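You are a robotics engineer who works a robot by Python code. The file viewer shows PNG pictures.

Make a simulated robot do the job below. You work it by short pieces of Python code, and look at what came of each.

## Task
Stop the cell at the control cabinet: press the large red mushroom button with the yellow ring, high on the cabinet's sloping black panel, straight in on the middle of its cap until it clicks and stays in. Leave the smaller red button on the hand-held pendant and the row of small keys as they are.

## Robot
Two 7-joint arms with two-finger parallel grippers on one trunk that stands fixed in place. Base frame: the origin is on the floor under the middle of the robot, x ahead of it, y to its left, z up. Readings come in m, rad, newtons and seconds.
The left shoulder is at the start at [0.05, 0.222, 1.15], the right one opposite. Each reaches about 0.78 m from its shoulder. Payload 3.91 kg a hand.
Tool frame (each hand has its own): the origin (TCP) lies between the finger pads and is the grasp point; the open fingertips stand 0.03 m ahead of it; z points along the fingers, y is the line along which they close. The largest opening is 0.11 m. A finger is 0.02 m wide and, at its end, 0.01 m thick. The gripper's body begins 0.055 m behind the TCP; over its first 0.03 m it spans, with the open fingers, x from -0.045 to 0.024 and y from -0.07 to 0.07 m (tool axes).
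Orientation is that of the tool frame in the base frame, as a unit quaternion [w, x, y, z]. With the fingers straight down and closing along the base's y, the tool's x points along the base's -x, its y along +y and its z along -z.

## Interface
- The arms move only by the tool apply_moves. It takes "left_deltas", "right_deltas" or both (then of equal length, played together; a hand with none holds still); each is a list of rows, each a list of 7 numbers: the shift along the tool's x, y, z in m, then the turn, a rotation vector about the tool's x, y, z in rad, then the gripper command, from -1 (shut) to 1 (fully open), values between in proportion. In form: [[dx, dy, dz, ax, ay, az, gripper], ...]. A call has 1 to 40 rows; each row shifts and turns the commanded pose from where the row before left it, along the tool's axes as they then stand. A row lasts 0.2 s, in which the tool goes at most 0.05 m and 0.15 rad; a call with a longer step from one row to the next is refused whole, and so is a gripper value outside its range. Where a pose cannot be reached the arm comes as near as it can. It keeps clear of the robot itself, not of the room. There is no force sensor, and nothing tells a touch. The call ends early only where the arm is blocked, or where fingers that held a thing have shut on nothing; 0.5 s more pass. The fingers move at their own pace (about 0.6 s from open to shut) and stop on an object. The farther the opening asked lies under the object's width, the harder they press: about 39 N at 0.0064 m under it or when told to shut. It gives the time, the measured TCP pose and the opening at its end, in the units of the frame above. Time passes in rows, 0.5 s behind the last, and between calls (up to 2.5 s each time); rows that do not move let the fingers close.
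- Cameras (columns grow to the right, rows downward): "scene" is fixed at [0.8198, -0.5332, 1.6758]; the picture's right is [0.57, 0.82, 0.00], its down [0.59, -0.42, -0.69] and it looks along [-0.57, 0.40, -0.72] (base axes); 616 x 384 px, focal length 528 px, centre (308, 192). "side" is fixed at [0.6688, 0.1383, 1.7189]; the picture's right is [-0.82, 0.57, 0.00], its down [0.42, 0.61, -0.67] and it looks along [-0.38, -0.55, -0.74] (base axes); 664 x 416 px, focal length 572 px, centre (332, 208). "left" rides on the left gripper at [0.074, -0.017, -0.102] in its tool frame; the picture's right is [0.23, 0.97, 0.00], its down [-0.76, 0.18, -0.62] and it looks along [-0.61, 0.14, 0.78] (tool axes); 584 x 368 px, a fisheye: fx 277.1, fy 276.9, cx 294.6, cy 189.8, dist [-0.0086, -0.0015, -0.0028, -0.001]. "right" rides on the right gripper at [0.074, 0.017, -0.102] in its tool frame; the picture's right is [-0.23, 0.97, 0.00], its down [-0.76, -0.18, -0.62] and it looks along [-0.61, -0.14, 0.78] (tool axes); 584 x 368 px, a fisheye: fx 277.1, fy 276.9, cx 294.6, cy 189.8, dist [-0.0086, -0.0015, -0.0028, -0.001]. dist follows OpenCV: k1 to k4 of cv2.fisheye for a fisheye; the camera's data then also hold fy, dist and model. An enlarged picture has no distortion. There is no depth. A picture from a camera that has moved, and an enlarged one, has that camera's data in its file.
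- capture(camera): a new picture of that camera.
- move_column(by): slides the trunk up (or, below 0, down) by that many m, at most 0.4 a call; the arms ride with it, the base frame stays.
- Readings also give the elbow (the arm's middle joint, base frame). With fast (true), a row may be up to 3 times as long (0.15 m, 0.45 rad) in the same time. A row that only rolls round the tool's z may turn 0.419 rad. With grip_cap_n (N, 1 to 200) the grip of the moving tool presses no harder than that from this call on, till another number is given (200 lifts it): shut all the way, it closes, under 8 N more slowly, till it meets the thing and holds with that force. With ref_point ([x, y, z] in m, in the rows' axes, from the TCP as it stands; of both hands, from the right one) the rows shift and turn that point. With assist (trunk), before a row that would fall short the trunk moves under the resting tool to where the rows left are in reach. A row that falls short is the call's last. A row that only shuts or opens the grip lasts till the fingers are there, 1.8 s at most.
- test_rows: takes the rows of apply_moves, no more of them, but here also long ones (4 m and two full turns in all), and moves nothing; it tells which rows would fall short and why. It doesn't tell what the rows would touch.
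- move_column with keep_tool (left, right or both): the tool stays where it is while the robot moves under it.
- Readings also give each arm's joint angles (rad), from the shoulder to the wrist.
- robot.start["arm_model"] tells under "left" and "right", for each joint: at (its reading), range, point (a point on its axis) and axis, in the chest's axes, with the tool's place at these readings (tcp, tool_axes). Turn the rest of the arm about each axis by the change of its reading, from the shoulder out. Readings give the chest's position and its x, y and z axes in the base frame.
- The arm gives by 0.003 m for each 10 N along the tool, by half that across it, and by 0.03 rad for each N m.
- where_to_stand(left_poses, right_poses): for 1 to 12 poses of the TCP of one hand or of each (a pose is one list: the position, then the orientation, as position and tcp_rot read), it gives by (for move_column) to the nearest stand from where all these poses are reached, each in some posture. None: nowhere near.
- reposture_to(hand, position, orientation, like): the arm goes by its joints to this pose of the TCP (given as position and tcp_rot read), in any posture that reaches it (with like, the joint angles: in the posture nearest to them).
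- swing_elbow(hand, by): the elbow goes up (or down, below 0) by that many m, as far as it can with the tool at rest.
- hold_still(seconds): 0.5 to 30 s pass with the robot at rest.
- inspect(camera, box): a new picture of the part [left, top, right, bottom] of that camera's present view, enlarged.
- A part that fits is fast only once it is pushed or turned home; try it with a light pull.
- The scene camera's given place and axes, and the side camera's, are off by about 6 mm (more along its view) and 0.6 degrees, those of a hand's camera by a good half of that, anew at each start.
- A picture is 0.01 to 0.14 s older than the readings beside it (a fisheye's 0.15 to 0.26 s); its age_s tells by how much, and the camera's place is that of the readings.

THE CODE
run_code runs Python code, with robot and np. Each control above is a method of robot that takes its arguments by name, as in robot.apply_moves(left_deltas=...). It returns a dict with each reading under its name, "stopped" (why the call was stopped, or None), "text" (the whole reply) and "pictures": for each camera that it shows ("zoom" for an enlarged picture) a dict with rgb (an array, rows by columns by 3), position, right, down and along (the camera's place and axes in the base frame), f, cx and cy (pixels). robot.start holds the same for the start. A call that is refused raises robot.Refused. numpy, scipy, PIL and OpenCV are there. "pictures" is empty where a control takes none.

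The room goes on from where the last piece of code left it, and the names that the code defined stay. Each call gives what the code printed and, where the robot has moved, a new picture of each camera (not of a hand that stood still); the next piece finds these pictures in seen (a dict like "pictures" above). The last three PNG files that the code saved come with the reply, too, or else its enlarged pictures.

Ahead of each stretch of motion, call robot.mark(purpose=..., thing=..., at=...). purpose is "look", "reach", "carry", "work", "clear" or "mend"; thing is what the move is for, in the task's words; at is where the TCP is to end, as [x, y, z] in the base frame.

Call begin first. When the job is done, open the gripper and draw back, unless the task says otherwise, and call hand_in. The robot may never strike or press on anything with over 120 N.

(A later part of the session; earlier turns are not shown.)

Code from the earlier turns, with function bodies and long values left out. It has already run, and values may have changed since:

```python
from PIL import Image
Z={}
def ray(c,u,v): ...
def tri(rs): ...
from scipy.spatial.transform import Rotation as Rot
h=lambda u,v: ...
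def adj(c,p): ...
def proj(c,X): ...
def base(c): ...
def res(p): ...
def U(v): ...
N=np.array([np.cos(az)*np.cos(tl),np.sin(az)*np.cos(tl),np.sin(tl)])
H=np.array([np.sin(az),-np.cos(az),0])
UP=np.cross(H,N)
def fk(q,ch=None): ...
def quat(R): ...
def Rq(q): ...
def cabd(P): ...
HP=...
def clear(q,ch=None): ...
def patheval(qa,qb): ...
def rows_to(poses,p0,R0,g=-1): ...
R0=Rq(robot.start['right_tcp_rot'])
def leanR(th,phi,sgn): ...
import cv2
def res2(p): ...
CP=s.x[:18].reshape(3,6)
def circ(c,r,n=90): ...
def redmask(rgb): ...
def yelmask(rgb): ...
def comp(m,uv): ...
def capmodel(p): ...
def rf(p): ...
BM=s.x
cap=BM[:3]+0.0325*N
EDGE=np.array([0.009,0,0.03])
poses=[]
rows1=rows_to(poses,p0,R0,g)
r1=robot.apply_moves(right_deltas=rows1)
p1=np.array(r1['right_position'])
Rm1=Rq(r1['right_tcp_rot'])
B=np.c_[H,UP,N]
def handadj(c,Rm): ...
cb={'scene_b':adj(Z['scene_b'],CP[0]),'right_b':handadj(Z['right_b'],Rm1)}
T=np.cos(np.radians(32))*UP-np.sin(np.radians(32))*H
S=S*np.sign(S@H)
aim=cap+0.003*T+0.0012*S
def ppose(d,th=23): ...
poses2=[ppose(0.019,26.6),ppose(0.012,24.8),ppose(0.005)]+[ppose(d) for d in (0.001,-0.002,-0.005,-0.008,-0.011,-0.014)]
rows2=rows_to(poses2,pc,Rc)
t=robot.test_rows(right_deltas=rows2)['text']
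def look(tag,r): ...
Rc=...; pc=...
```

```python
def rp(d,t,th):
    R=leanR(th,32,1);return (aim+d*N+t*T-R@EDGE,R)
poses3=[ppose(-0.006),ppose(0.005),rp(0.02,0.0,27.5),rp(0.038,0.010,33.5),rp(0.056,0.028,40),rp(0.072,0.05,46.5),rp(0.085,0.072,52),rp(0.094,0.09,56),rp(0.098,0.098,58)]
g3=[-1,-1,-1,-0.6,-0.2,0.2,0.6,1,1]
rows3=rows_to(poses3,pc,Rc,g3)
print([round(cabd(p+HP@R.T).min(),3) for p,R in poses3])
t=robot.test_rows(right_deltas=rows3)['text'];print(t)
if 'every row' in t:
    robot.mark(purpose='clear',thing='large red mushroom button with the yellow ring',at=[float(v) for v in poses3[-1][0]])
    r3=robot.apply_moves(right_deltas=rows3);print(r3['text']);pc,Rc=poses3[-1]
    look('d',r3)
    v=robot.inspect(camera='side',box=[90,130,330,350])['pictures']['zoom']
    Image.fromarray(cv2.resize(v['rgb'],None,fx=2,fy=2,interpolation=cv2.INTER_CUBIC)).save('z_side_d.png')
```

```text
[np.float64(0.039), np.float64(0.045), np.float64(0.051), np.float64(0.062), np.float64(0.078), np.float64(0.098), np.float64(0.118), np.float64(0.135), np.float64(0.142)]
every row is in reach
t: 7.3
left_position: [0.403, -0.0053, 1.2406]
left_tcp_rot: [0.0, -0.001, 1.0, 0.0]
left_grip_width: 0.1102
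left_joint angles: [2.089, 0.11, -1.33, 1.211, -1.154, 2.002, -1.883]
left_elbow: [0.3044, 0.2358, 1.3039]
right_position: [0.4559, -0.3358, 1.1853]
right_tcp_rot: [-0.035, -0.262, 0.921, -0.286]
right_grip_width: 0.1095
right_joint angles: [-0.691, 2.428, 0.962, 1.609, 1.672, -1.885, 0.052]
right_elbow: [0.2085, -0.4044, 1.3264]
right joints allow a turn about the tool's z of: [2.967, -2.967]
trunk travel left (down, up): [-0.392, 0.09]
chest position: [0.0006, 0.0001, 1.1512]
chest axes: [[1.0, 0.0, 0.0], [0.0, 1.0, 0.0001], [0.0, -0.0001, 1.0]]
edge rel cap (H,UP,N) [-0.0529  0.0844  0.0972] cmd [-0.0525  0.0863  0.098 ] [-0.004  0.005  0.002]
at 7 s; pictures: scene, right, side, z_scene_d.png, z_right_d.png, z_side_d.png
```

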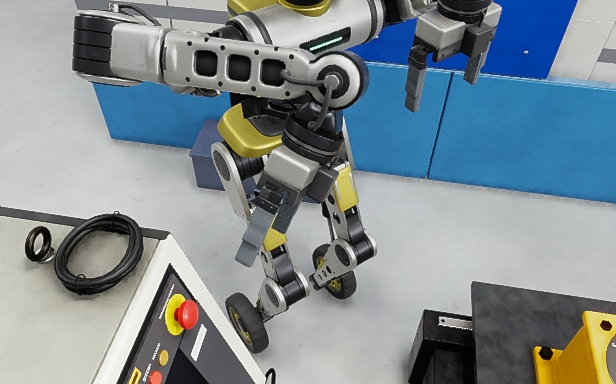

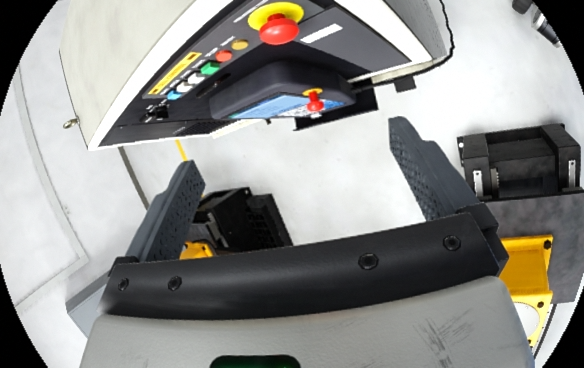

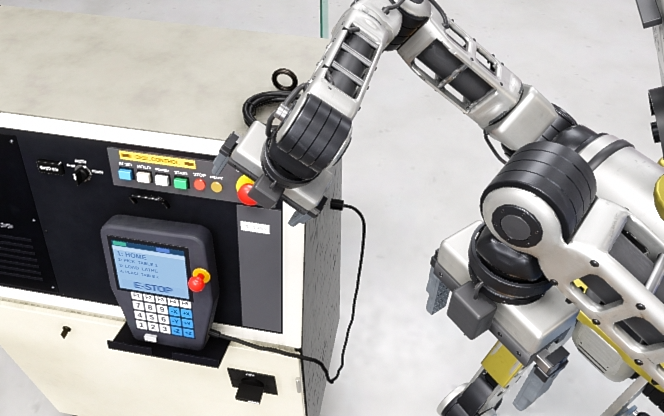

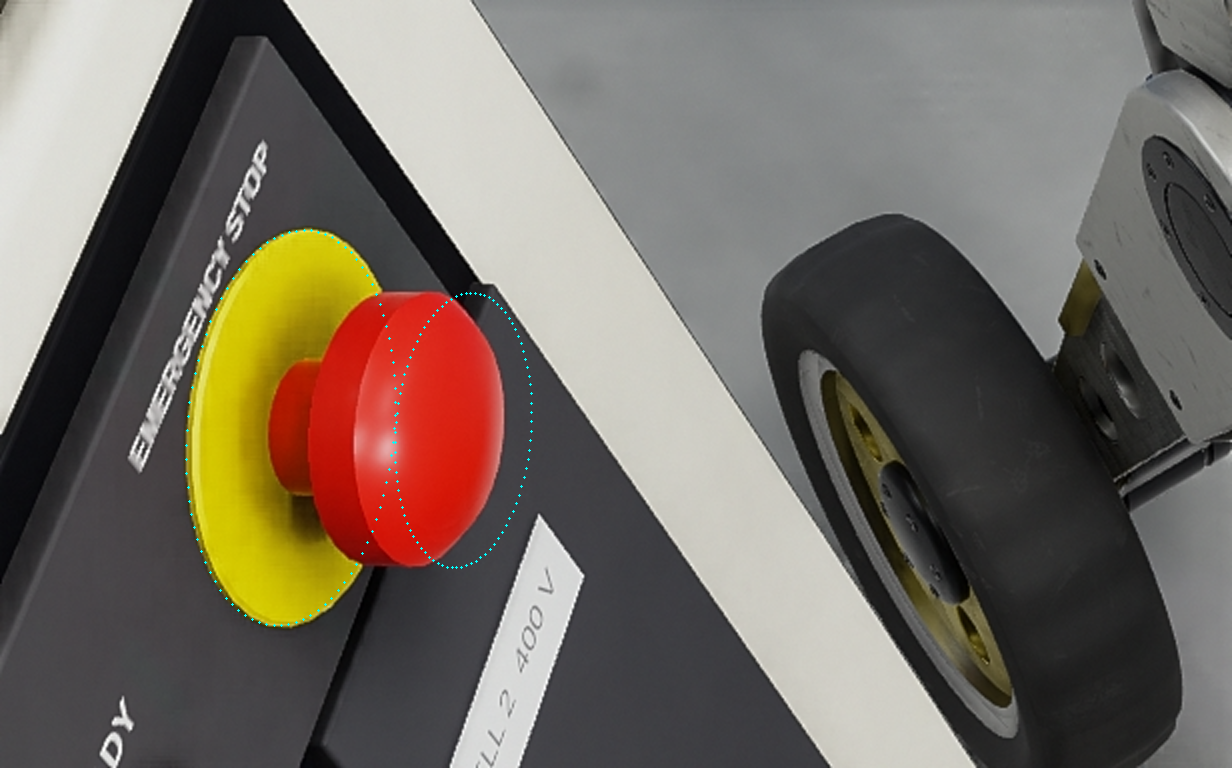

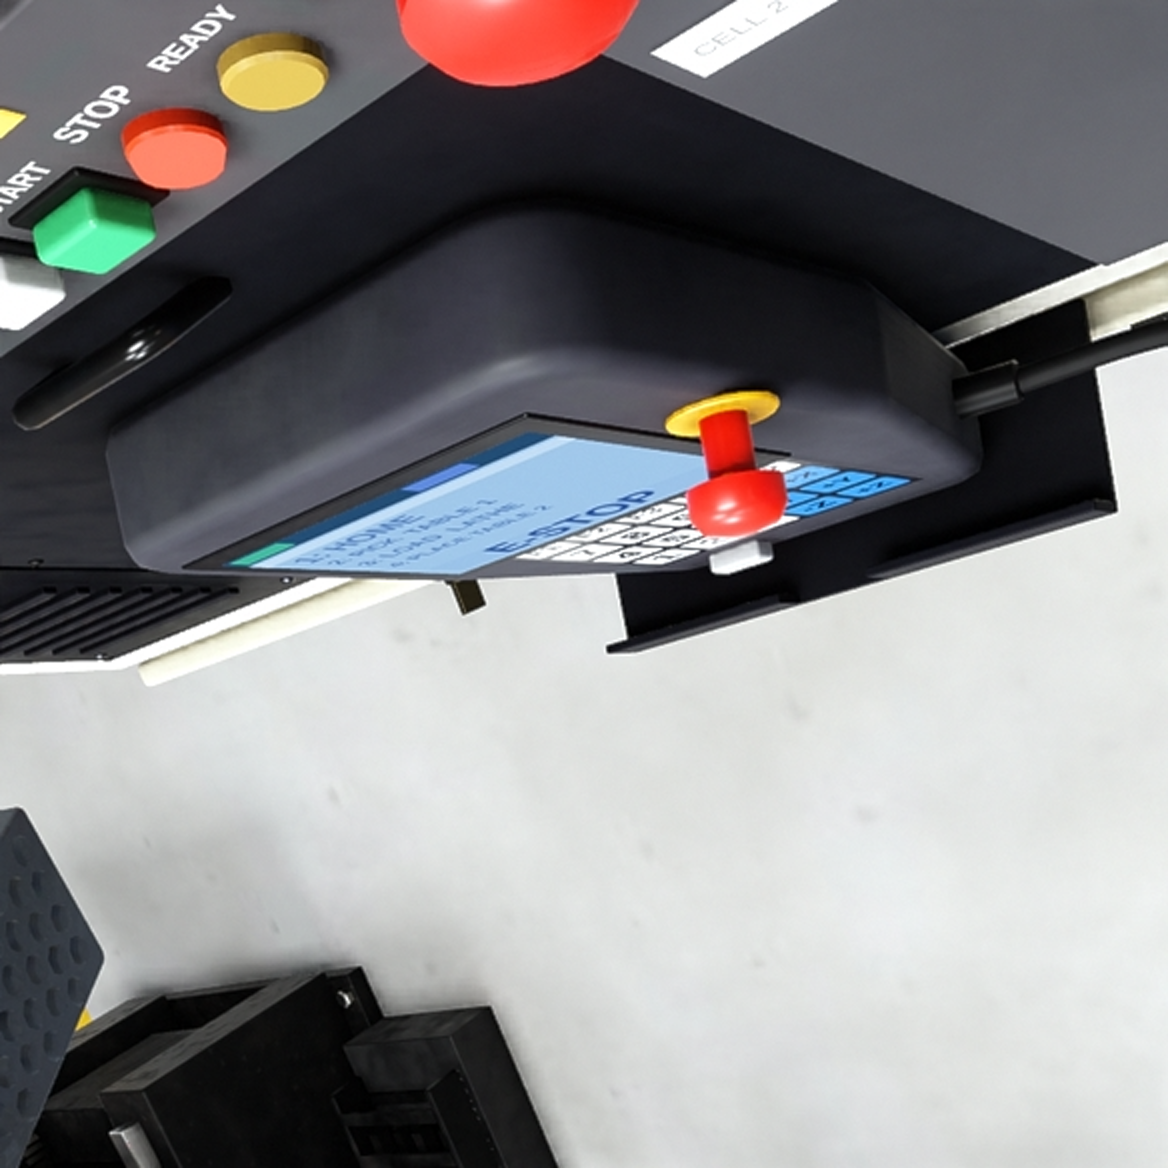

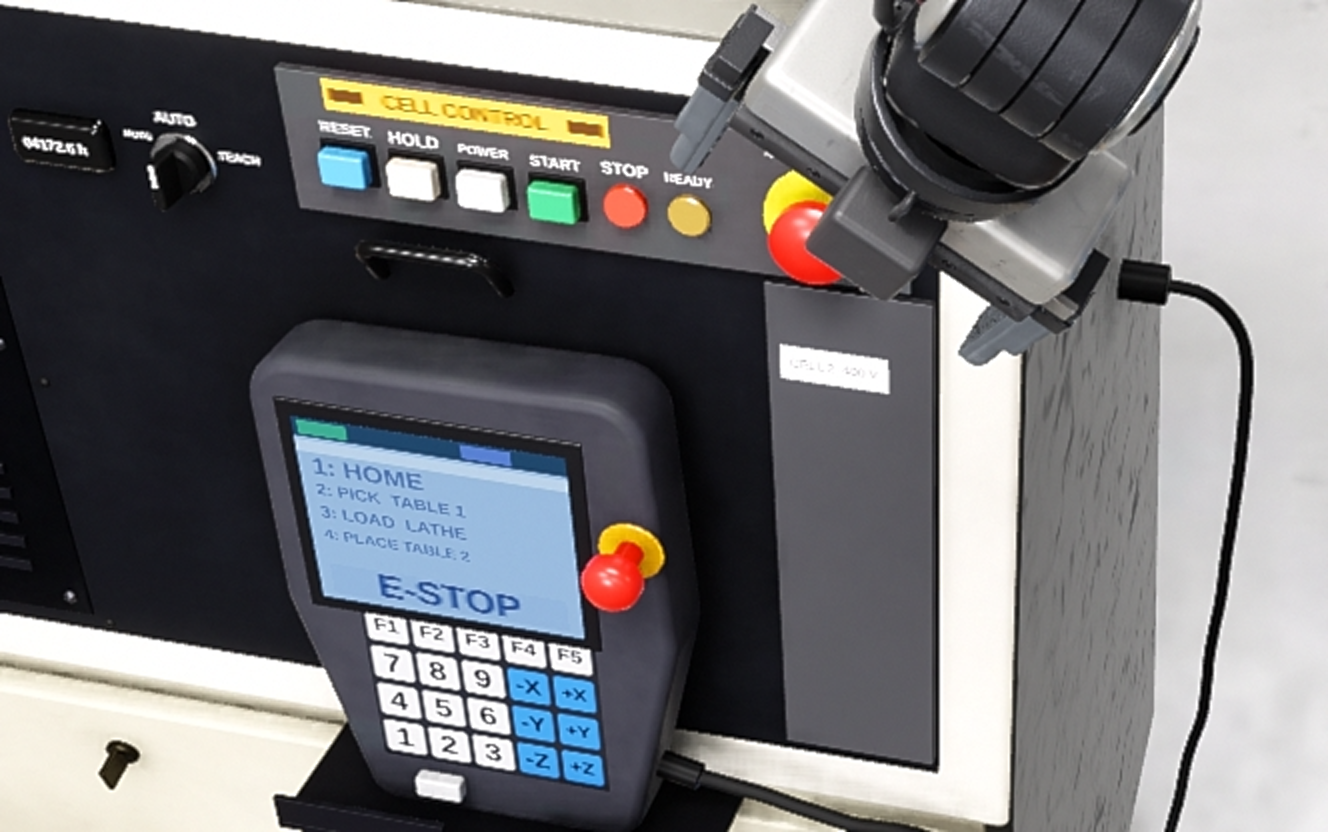

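Request:
hand_in()

```text
Handed in.
```

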